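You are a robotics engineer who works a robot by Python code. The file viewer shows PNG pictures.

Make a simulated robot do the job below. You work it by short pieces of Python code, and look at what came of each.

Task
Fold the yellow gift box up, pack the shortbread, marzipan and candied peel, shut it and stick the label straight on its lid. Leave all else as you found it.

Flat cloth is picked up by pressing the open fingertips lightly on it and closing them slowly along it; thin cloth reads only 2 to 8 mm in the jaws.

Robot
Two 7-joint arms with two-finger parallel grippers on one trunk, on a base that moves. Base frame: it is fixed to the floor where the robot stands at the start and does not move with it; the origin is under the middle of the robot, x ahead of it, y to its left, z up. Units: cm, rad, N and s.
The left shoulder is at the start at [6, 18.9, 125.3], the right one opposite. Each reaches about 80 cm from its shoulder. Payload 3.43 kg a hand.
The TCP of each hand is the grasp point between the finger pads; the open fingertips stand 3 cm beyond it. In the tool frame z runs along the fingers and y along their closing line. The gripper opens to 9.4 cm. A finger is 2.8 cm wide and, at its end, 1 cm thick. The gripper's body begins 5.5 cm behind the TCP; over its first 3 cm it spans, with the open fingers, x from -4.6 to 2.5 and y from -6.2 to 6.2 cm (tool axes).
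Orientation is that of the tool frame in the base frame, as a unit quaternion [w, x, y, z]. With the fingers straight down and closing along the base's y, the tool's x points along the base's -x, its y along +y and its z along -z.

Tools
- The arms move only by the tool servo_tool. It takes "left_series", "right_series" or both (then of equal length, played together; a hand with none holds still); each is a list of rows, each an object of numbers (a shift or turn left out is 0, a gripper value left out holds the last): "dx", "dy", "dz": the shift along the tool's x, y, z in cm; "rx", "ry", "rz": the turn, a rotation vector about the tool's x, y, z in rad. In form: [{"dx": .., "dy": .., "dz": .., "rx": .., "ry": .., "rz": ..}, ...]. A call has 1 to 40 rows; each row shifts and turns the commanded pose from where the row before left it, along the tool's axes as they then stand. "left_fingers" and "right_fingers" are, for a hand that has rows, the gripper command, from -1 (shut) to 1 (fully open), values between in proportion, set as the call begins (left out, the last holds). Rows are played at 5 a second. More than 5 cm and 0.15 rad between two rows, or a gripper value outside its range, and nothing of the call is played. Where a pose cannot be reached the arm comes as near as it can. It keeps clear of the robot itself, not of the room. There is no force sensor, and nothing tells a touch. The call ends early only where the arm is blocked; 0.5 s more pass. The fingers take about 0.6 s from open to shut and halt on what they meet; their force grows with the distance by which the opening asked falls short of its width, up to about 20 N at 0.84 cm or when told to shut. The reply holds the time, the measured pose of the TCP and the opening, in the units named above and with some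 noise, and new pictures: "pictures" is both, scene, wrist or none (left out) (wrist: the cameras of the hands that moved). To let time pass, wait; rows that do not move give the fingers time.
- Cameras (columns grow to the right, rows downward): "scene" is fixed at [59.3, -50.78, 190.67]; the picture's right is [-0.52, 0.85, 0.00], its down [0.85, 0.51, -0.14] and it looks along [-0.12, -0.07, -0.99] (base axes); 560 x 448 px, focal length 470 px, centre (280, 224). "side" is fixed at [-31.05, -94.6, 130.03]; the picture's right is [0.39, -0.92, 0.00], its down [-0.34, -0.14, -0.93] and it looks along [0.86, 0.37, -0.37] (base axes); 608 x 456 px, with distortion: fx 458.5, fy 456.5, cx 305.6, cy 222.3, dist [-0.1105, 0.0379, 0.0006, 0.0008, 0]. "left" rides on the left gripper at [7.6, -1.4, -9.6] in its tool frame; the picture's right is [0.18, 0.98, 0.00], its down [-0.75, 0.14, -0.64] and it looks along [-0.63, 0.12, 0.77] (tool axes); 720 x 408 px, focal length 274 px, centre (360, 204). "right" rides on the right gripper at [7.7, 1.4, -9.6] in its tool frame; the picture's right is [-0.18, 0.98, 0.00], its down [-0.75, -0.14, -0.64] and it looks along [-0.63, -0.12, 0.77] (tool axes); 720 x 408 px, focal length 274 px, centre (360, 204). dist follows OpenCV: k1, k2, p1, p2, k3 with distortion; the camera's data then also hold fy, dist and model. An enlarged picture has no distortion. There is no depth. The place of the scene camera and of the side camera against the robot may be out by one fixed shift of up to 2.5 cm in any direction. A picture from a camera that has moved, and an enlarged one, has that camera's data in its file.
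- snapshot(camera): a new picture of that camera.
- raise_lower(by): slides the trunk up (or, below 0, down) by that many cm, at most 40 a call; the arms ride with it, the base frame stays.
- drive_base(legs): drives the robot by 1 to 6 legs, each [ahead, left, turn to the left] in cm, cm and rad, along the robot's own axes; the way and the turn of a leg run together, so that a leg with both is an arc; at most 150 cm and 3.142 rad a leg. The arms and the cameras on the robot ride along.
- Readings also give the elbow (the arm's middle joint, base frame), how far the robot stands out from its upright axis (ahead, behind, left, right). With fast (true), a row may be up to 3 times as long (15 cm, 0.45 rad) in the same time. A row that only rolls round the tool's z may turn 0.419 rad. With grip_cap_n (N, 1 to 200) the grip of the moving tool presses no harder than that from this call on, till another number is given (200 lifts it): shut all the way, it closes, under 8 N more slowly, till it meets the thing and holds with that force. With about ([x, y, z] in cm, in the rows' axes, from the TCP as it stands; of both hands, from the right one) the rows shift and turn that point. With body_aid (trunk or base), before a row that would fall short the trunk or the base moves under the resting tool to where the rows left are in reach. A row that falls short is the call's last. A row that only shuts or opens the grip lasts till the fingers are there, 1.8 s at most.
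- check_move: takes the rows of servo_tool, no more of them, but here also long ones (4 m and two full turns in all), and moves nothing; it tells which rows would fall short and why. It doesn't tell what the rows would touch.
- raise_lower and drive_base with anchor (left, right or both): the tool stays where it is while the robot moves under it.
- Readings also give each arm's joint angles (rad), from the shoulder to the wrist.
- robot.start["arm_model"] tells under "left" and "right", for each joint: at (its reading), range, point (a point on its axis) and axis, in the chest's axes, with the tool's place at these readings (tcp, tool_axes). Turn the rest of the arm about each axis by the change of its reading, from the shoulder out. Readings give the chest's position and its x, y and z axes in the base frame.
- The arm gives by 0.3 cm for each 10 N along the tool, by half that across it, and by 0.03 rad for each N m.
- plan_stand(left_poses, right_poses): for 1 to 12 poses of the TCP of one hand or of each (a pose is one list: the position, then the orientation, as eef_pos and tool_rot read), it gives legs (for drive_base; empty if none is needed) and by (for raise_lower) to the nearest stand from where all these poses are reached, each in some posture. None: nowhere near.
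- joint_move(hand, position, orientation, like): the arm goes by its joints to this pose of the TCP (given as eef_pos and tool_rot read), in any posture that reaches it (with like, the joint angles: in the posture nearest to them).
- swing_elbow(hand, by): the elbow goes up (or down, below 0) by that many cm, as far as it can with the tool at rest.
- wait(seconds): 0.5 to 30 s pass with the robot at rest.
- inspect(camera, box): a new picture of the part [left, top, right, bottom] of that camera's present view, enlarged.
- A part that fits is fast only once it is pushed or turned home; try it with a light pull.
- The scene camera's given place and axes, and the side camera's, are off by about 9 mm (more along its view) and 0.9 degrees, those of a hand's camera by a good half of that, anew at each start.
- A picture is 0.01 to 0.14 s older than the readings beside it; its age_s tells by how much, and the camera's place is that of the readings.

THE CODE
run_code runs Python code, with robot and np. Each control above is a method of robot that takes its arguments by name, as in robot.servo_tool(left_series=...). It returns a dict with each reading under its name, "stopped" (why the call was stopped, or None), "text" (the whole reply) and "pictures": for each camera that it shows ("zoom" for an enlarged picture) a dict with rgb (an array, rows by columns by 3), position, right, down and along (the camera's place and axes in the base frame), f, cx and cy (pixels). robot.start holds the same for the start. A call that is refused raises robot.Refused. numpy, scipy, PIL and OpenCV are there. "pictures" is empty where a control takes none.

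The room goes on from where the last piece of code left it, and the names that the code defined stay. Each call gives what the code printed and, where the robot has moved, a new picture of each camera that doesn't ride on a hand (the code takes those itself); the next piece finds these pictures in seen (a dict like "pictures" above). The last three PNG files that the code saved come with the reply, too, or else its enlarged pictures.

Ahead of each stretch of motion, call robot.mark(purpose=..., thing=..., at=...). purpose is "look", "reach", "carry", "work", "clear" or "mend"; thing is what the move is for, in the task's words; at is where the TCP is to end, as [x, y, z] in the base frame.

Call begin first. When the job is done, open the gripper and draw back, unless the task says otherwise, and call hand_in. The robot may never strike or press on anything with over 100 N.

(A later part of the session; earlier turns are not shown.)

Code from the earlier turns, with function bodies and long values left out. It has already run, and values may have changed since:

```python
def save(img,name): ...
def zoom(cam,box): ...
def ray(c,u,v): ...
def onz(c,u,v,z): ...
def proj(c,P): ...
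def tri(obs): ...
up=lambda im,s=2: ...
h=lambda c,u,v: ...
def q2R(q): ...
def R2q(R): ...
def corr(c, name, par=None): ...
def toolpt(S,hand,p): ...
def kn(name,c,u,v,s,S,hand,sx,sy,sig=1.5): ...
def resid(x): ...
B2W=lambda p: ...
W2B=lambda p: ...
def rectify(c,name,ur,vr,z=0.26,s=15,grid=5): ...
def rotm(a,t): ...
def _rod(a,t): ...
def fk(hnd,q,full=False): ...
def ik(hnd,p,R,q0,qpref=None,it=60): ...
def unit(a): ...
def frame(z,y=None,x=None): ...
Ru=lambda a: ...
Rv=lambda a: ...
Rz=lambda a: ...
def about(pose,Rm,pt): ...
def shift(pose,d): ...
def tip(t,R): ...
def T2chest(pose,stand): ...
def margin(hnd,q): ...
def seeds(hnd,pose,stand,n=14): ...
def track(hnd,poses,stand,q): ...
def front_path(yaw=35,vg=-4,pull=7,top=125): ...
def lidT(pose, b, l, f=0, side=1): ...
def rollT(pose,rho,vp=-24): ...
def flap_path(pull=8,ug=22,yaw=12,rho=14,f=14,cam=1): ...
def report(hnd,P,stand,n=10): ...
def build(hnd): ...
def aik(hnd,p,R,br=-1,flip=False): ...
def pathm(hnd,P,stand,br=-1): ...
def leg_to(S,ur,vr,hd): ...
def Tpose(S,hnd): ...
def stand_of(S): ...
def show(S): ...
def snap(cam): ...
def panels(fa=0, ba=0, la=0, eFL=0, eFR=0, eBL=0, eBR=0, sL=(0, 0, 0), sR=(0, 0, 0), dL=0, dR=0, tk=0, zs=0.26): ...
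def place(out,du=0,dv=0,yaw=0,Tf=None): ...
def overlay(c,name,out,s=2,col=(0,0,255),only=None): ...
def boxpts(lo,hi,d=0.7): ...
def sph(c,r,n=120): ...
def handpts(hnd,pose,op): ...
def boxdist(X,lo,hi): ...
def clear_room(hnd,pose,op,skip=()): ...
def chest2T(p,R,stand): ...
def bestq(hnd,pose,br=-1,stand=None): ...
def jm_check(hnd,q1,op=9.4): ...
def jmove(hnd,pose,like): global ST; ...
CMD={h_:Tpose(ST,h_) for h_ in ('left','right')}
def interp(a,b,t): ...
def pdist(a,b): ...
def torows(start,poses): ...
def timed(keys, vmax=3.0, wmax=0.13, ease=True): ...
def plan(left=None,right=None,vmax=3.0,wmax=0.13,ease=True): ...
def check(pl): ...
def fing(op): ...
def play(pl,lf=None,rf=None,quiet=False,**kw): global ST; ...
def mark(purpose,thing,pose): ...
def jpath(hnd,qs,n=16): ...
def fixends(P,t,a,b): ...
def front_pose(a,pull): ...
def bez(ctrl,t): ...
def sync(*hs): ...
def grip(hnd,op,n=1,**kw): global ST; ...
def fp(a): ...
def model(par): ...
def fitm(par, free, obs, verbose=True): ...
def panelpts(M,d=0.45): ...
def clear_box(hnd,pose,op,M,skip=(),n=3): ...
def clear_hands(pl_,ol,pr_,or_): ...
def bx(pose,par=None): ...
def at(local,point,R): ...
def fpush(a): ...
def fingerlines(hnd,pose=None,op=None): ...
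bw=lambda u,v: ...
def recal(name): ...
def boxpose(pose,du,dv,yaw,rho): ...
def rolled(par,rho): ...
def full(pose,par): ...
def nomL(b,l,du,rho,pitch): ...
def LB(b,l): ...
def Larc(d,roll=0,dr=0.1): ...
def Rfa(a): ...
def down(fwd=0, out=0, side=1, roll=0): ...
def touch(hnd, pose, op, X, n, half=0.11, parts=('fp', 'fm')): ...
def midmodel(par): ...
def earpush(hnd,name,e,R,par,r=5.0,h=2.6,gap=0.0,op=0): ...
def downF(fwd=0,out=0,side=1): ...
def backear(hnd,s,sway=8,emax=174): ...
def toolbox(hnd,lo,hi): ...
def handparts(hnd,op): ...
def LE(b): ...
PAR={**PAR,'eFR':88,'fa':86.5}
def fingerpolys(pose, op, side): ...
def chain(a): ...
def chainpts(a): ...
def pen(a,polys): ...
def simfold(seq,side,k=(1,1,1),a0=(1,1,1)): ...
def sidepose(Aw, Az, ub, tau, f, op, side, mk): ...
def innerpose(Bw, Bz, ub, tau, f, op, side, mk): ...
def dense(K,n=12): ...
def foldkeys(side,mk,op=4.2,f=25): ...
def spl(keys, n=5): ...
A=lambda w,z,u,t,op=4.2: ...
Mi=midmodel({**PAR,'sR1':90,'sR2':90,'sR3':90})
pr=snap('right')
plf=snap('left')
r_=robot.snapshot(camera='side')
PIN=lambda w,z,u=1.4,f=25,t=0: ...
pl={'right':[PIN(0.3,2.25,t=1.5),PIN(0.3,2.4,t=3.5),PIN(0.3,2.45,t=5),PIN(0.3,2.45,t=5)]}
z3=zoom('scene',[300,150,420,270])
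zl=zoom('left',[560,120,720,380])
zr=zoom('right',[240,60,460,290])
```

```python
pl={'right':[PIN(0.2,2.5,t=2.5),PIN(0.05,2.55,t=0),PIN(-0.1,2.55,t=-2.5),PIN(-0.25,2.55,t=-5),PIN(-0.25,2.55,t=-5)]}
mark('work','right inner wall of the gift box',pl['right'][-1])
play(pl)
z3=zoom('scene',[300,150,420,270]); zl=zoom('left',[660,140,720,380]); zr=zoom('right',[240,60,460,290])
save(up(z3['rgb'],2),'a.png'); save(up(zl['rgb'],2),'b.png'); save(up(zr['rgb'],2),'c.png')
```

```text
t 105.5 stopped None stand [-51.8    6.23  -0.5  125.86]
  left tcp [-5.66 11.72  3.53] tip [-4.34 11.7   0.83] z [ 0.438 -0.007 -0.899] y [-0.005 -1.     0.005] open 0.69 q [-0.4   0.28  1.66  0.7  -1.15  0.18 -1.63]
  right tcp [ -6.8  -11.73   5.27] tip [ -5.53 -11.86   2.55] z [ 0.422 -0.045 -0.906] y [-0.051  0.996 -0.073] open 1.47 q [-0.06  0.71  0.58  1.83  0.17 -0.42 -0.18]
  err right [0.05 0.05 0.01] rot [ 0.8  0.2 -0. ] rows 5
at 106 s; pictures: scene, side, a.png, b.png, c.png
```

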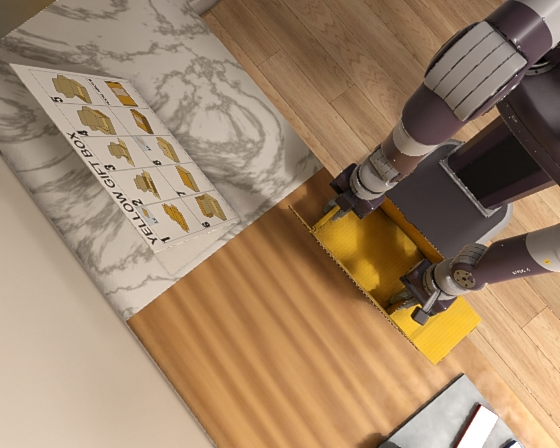

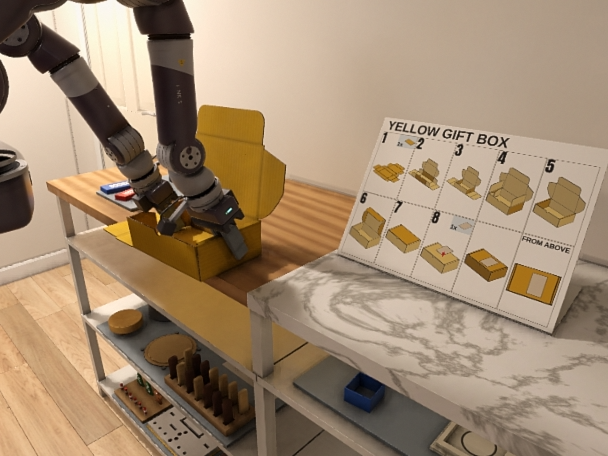

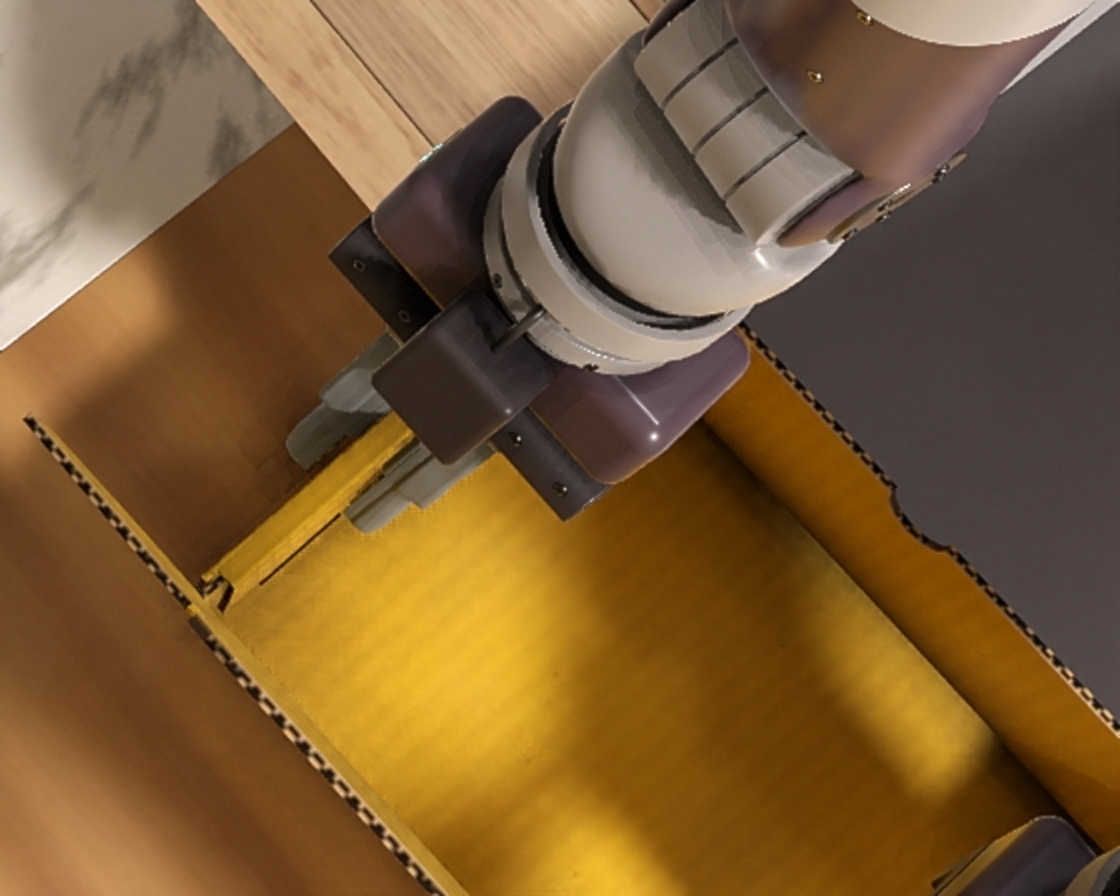

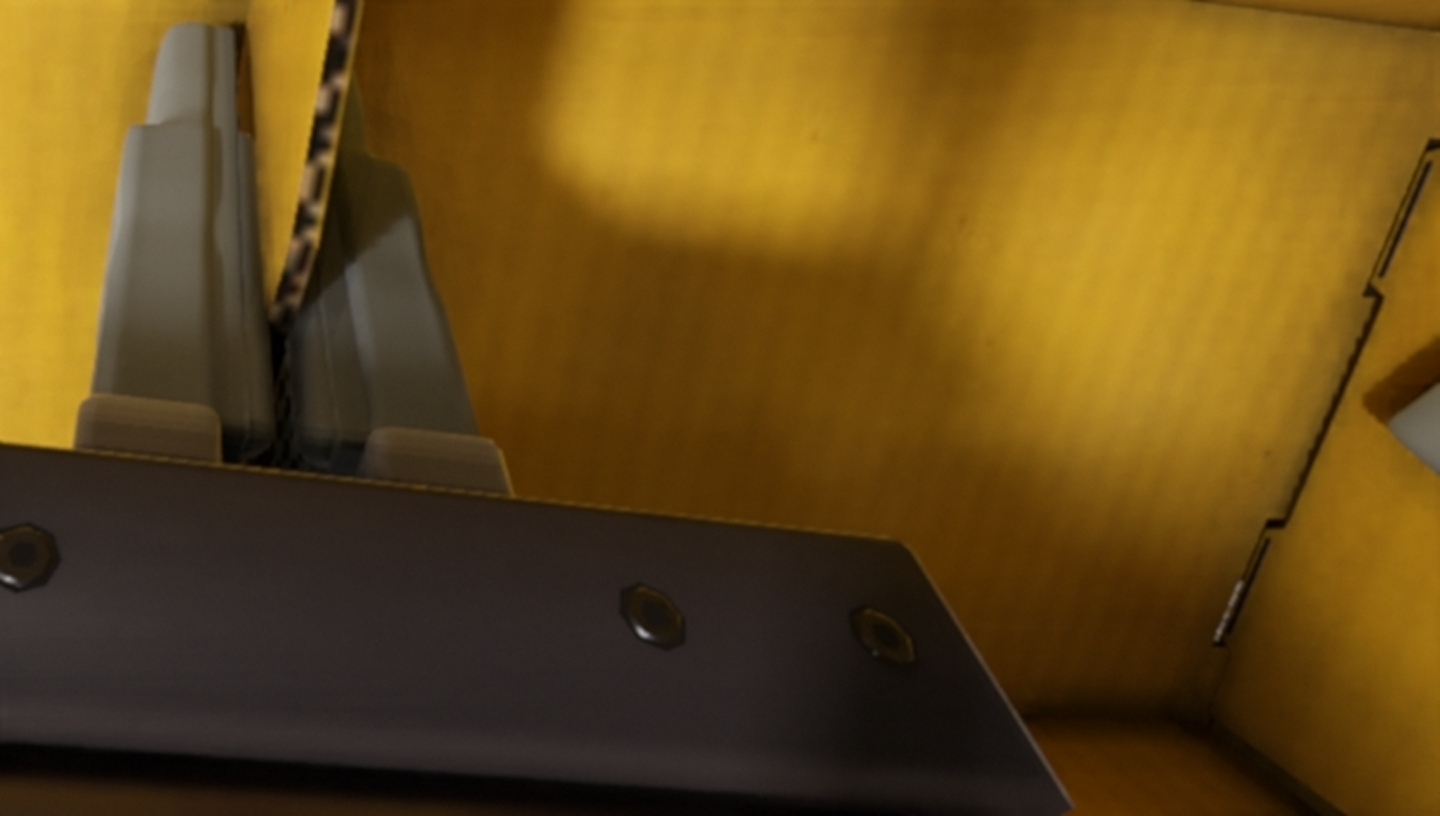

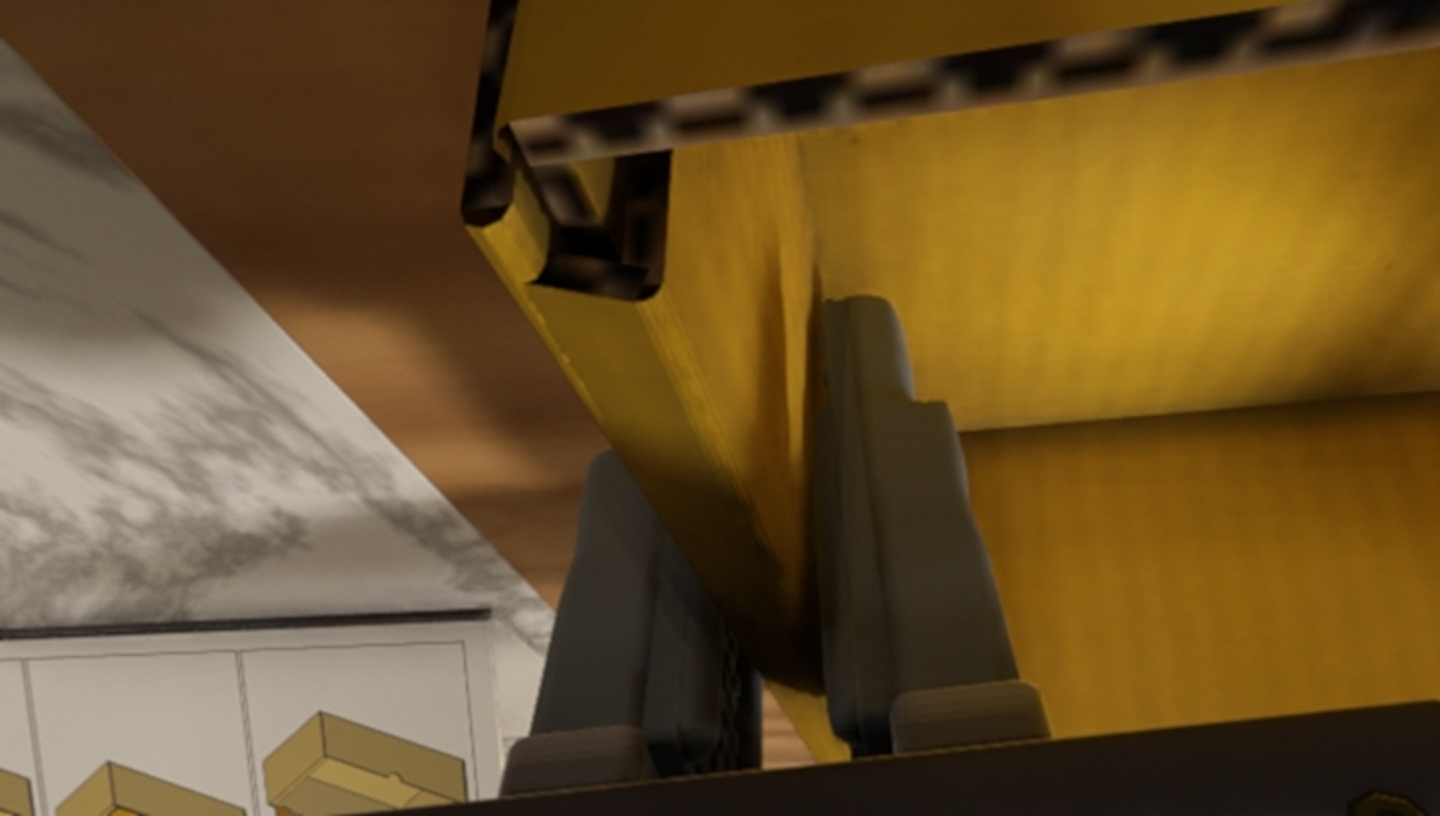

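```python
zl=zoom('left',[640,160,720,215]); zl2=zoom('left',[610,275,700,340]); z3=zoom('scene',[310,195,360,245])
save(up(zl['rgb'],2),'a.png'); save(up(zl2['rgb'],2),'b.png'); save(up(z3['rgb'],2),'c.png')
```

```text
at 106 s; pictures: a.png, b.png, c.png
```

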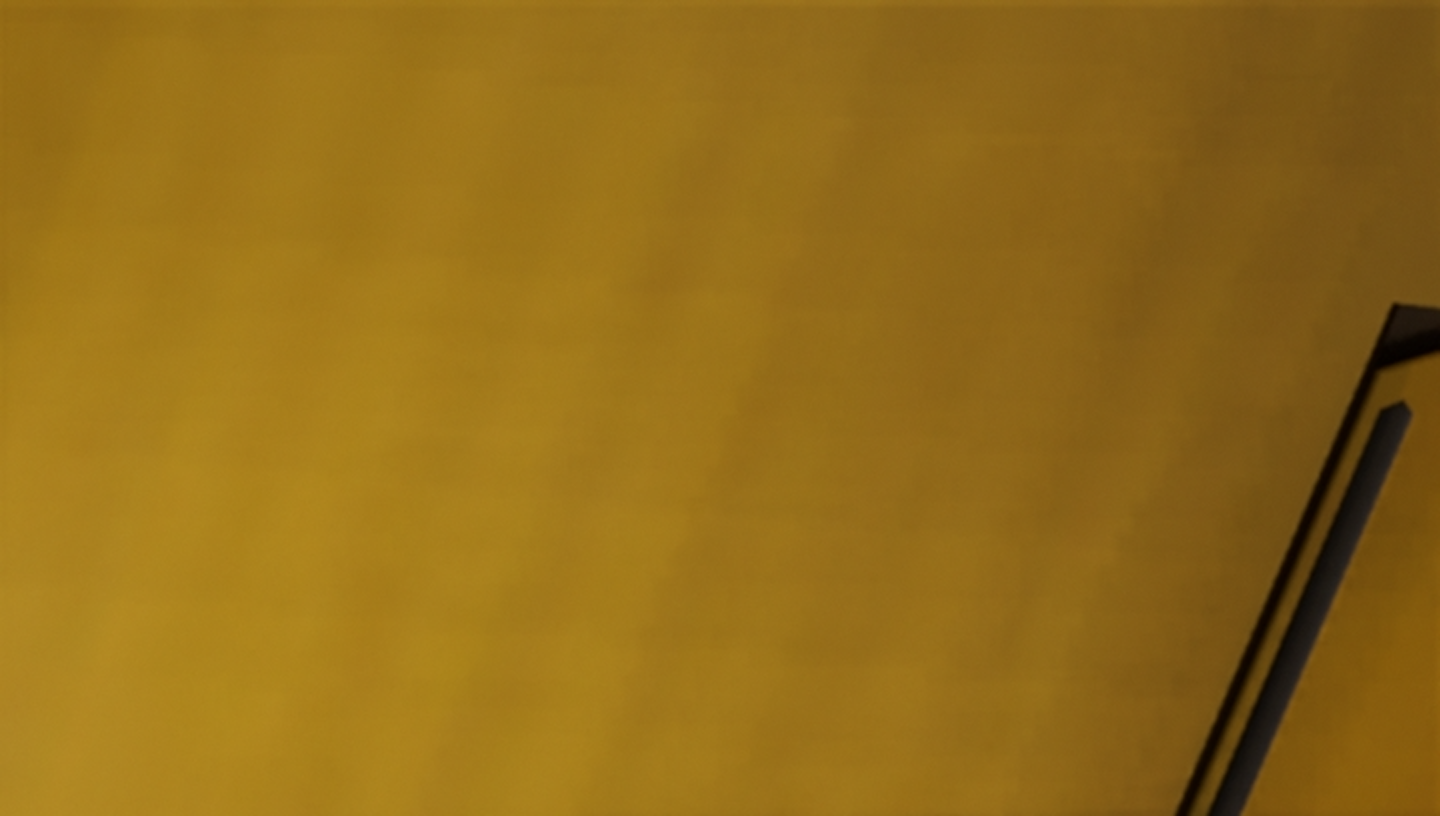

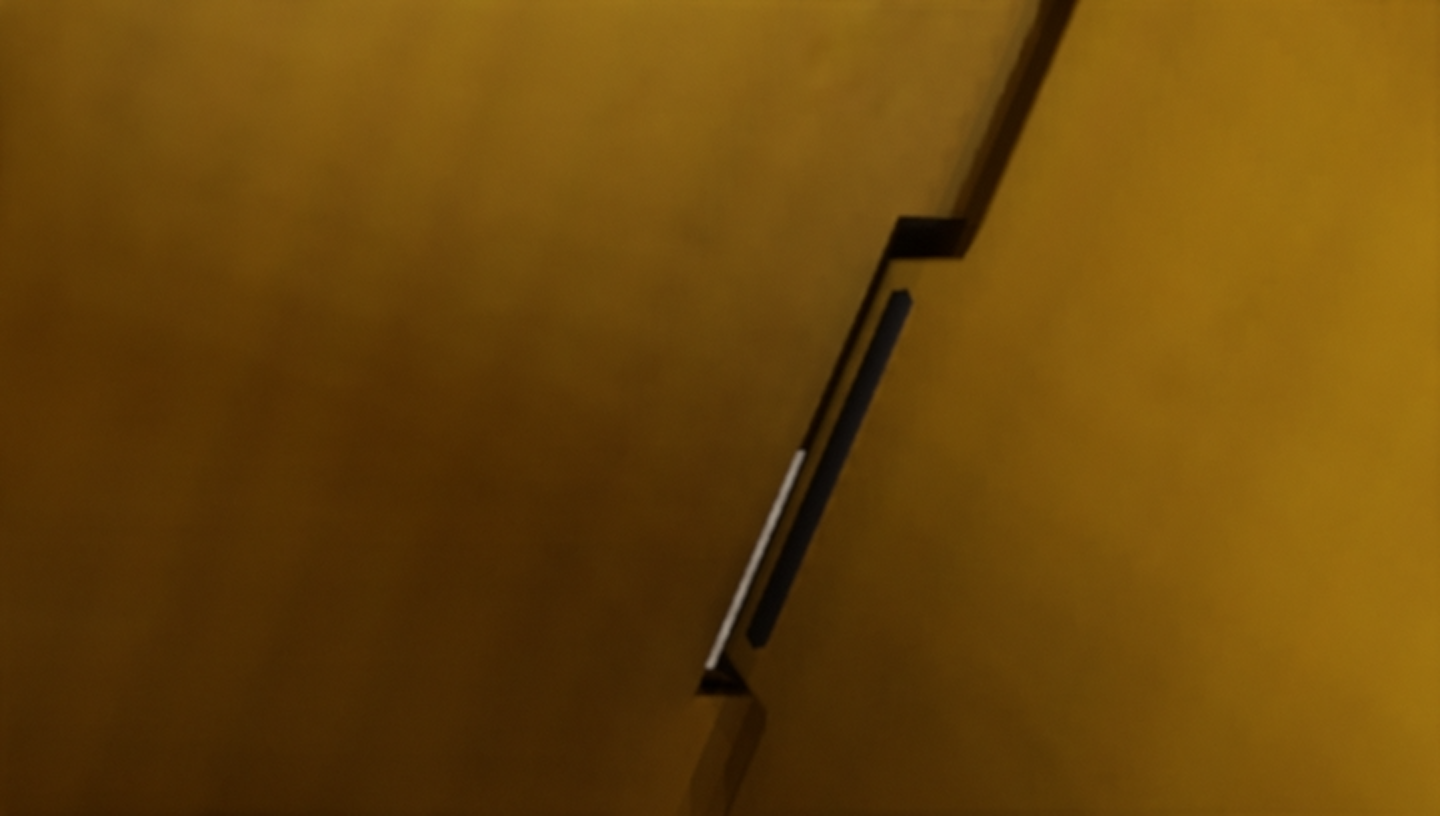

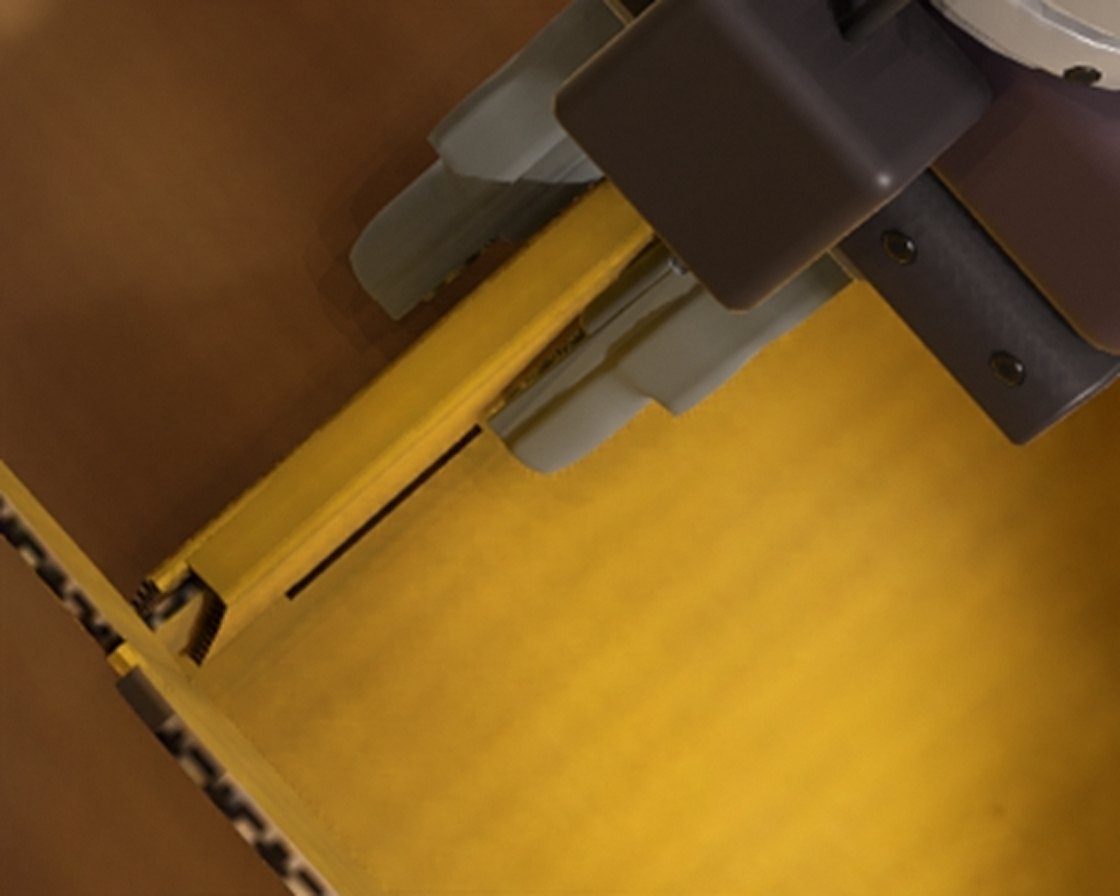

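```python
pl={'right':[PIN(-0.25,2.25,t=-5),PIN(-0.26,1.95,t=-5),PIN(-0.27,1.7,t=-5),PIN(-0.27,1.7,t=-5)]}
mark('work','right inner wall of the gift box',pl['right'][-1])
play(pl)
zl=zoom('left',[660,175,720,235]); zl2=zoom('left',[610,275,700,340]); zr=zoom('right',[240,60,460,290])
save(up(zl['rgb'],2),'a.png'); save(up(zl2['rgb'],2),'b.png'); save(up(zr['rgb'],2),'c.png')
```

```text
t 106.4 stopped None stand [-51.82   6.27  -0.51 125.98]
  left tcp [-5.67 11.72  3.53] tip [-4.36 11.69  0.83] z [ 0.436 -0.008 -0.9  ] y [-0.007 -1.     0.005] open 0.69 q [-0.4   0.29  1.66  0.7  -1.15  0.18 -1.63]
  right tcp [ -6.74 -11.95   5.09] tip [ -5.48 -12.08   2.37] z [ 0.422 -0.045 -0.906] y [-0.051  0.996 -0.073] open 1.48 q [-0.06  0.72  0.58  1.82  0.17 -0.42 -0.18]
  err right [ 0.1  -0.15  0.68] rot [ 0.8  0.2 -0. ] rows 4
at 106 s; pictures: scene, side, a.png, b.png, c.png
```

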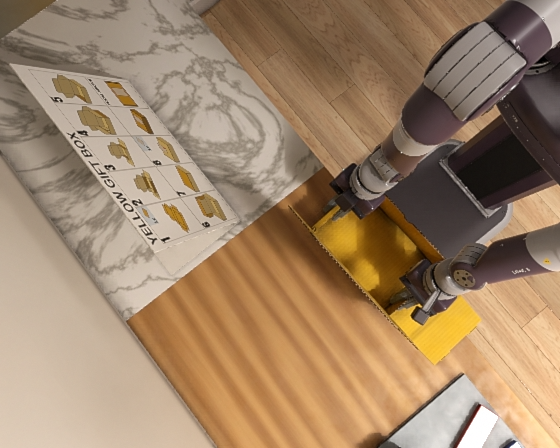

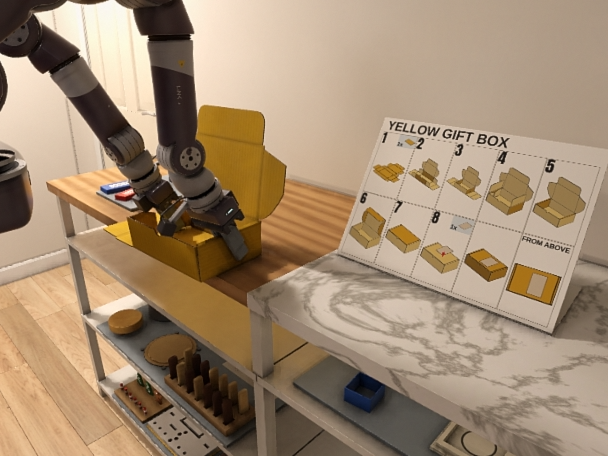

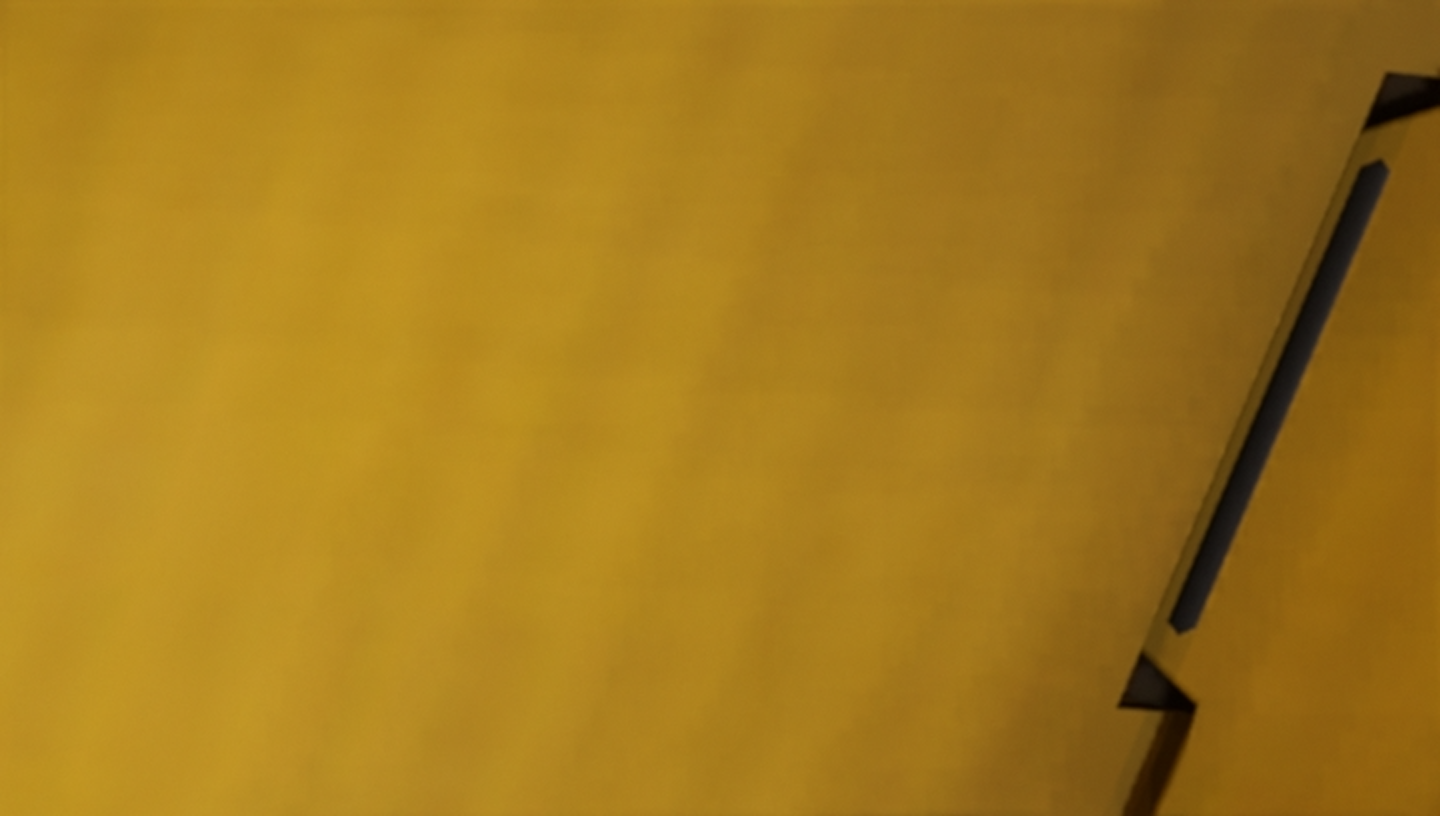

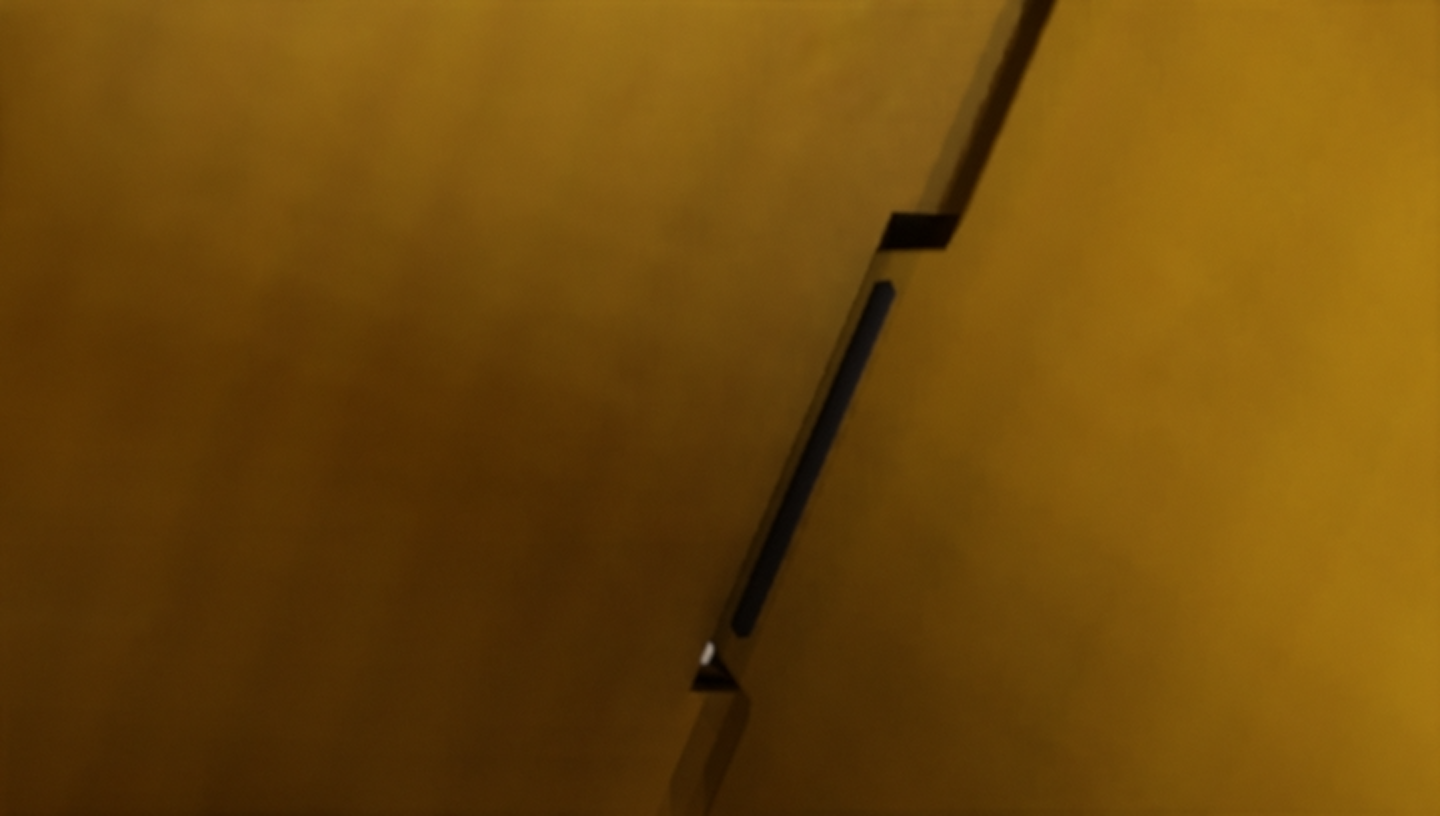

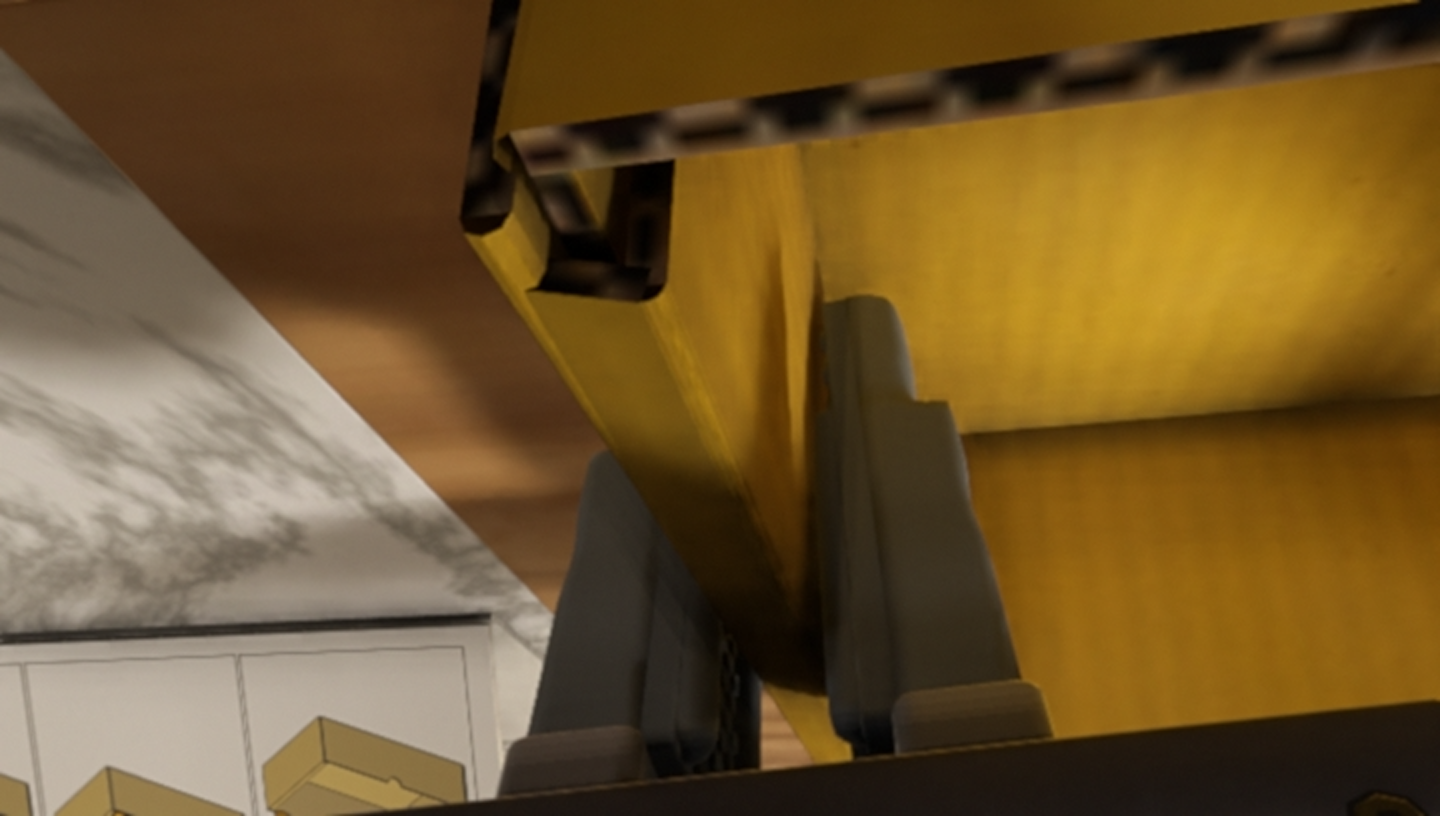

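```python
pl={'right':[PIN(-0.3,1.55,t=-7),PIN(-0.38,1.4,t=-9),PIN(-0.42,1.3,t=-11),PIN(-0.42,1.3,t=-11)]}
mark('work','right inner wall of the gift box',pl['right'][-1])
play(pl)
zl=zoom('left',[660,175,720,235]); zl2=zoom('left',[610,275,700,340]); zr=zoom('right',[240,60,460,290])
save(up(zl['rgb'],2),'a.png'); save(up(zl2['rgb'],2),'b.png'); save(up(zr['rgb'],2),'c.png')
```

```text
t 107.4 stopped None stand [-51.83   6.22  -0.5  125.97]
  left tcp [-5.67 11.71  3.53] tip [-4.37 11.7   0.83] z [ 0.436 -0.006 -0.9  ] y [-0.006 -1.     0.003] open 0.69 q [-0.4   0.29  1.66  0.7  -1.15  0.18 -1.63]
  right tcp [ -6.76 -11.74   4.9 ] tip [ -5.47 -12.11   2.22] z [ 0.43  -0.124 -0.894] y [-0.058  0.985 -0.165] open 1.93 q [-0.12  0.75  0.56  1.83  0.4  -0.46 -0.38]
  err right [ 0.07 -0.07  0.92] rot [ 1.5 -0.3  0.5] rows 4
at 107 s; pictures: scene, side, a.png, b.png, c.png
```

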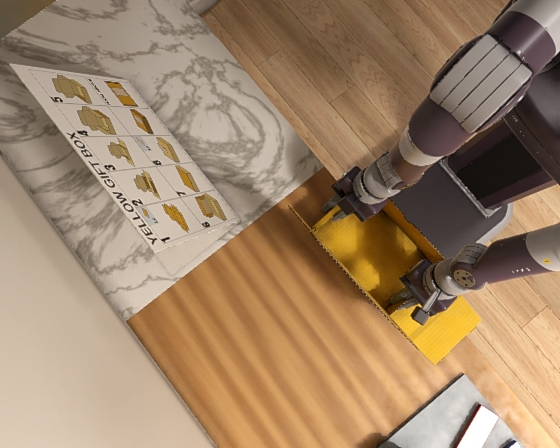

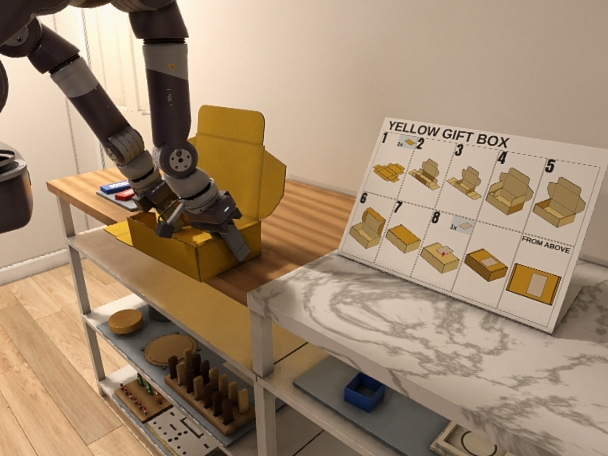

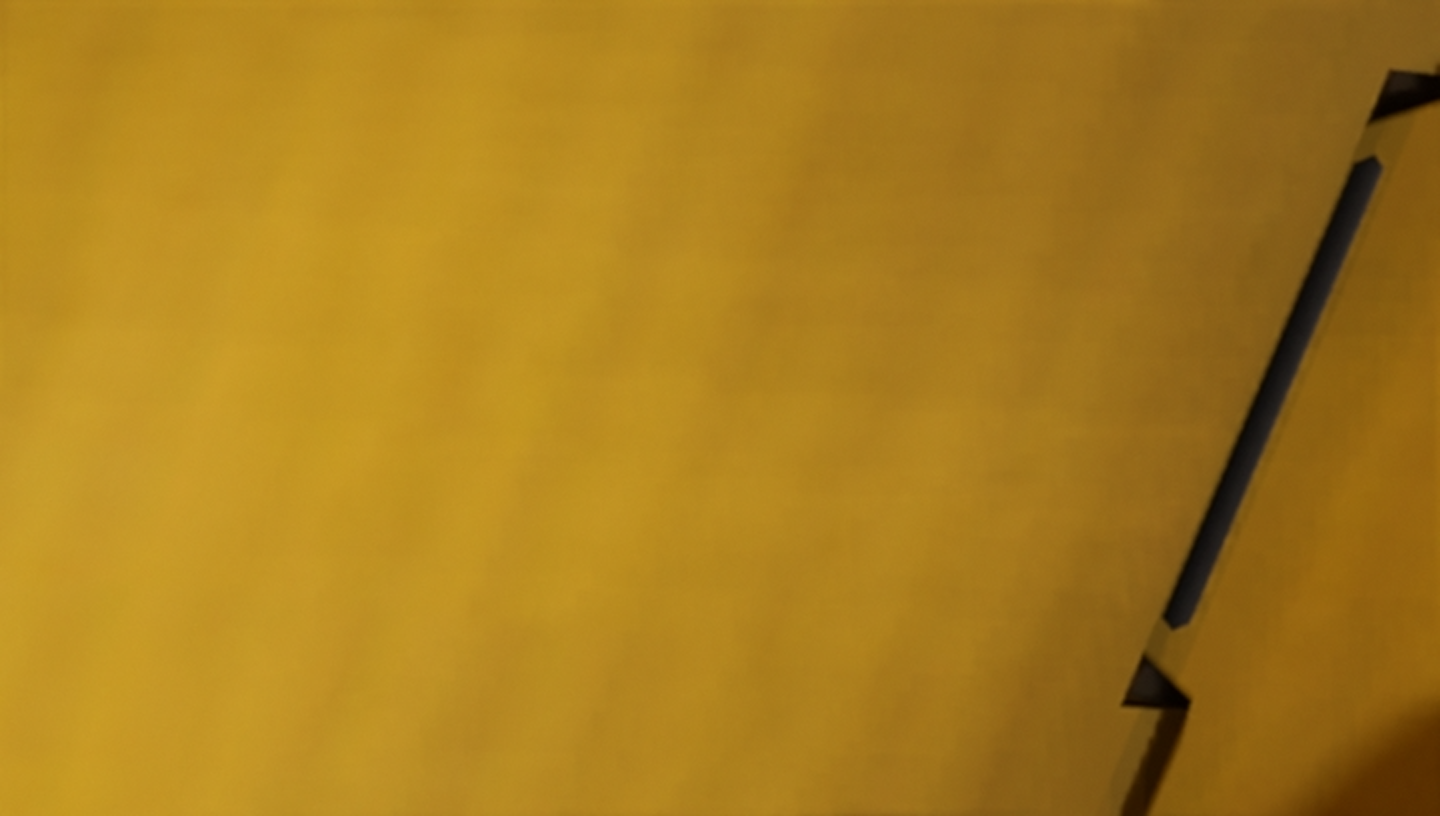

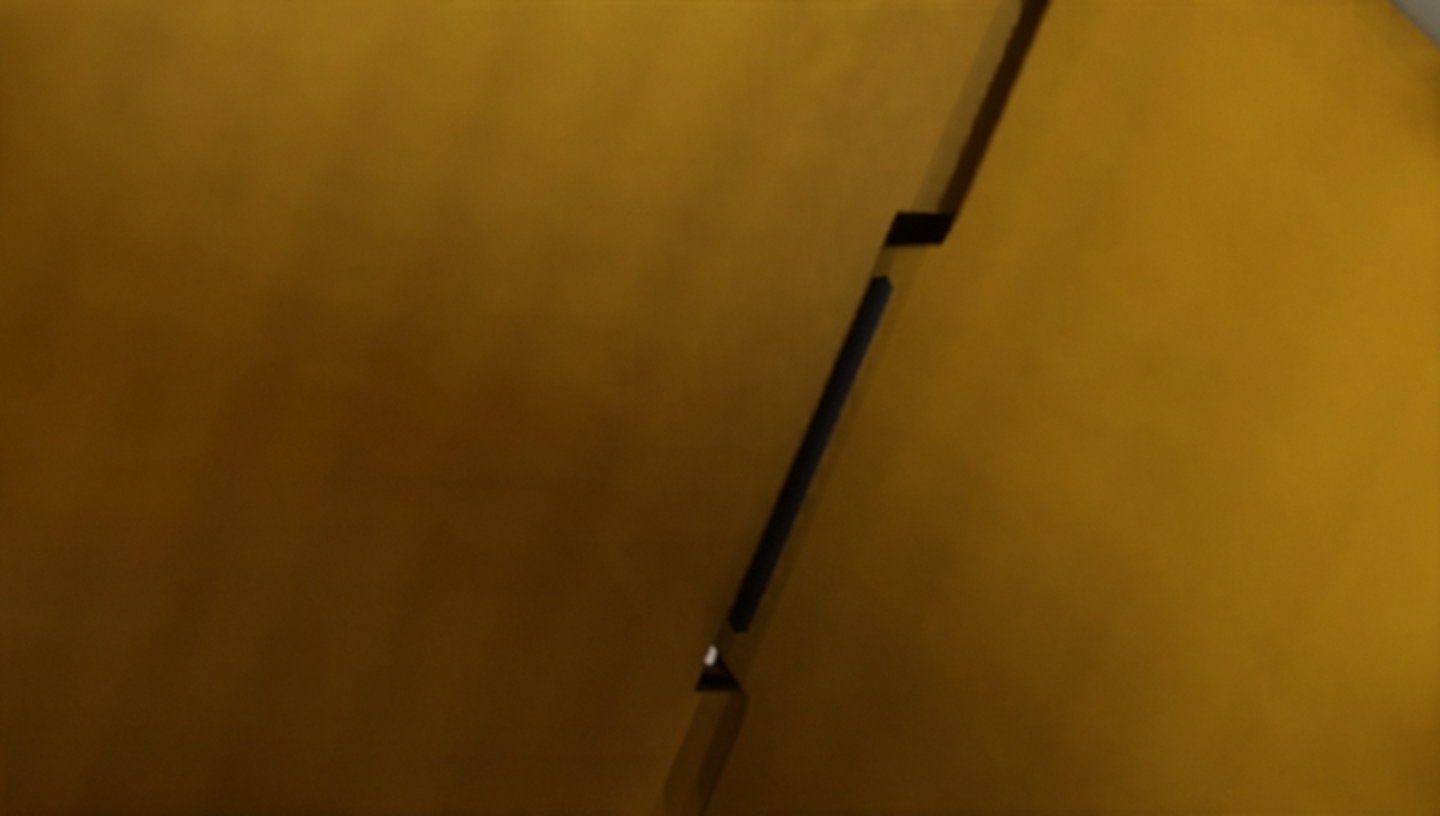

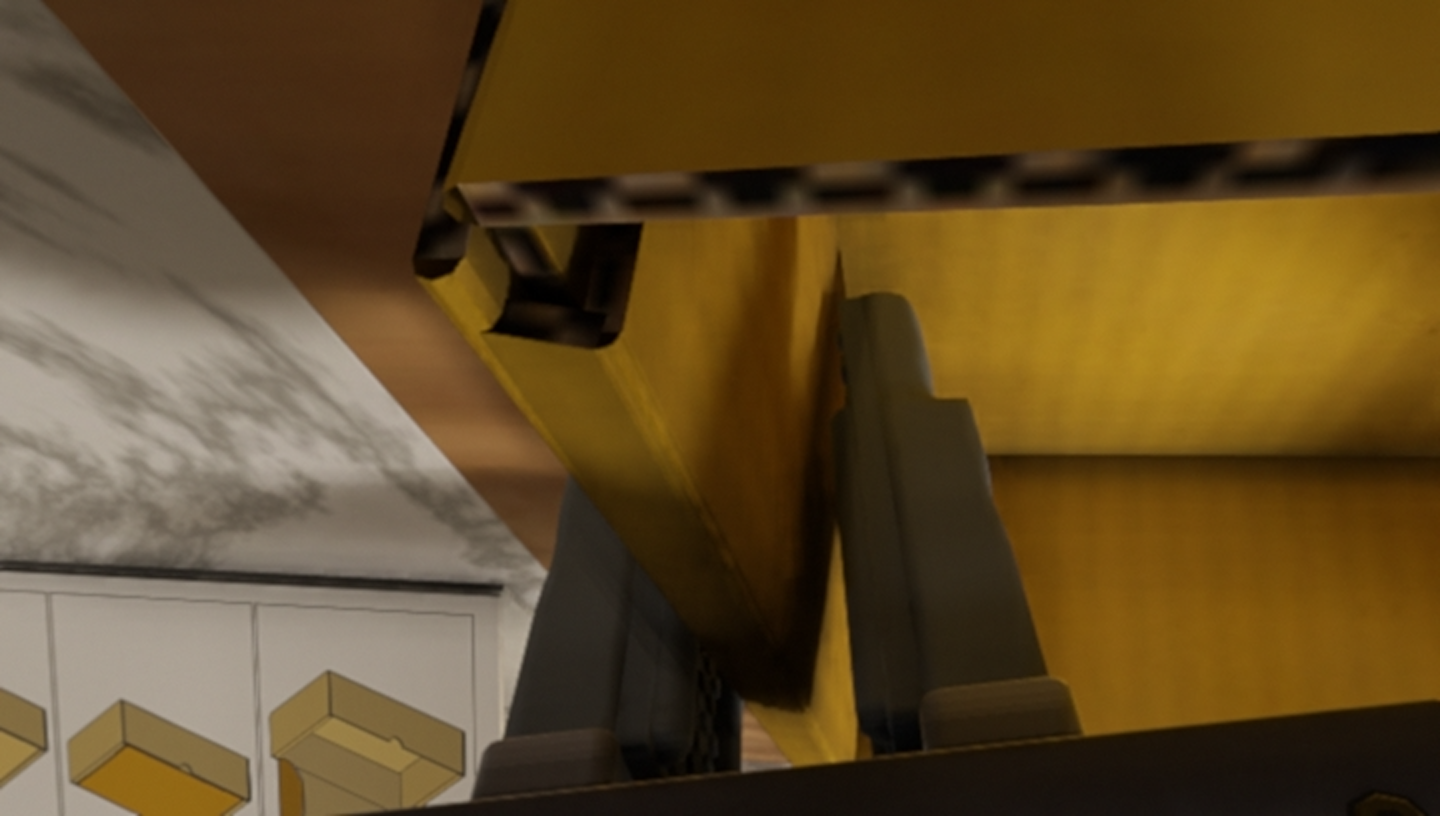

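```python
pl={'right':[PIN(-0.42,1.9,t=-10),PIN(-0.42,2.1,t=-10),PIN(-0.38,2.15,t=-9),PIN(-0.25,2.2,t=-5.5),PIN(-0.1,2.2,t=-2),PIN(-0.05,2.2,t=0)]}
mark('work','right side wall of the gift box',pl['right'][-1])
play(pl,rf=3.2)
zl=zoom('left',[660,175,720,235]); z3=zoom('scene',[300,150,420,270]); zr=zoom('right',[240,60,460,290])
save(up(zl['rgb'],2),'a.png'); save(up(z3['rgb'],2),'b.png'); save(up(zr['rgb'],2),'c.png')
```

```text
t 109.2 stopped None stand [-51.78   6.27  -0.49 125.99]
  left tcp [-5.68 11.72  3.53] tip [-4.37 11.71  0.83] z [ 0.436 -0.006 -0.9  ] y [-0.006 -1.     0.003] open 0.69 q [-0.4   0.28  1.66  0.7  -1.15  0.18 -1.63]
  right tcp [ -6.78 -12.08   4.8 ] tip [ -5.53 -12.02   2.07] z [ 0.417  0.019 -0.909] y [-0.055  0.999 -0.004] open 3.26 q [-0.02  0.71  0.6   1.81 -0.04 -0.42 -0.01]
  err right [ 0.07 -0.26 -0.12] rot [-0.2  0.3  0.2] rows 6
at 109 s; pictures: scene, side, a.png, b.png, c.png
```

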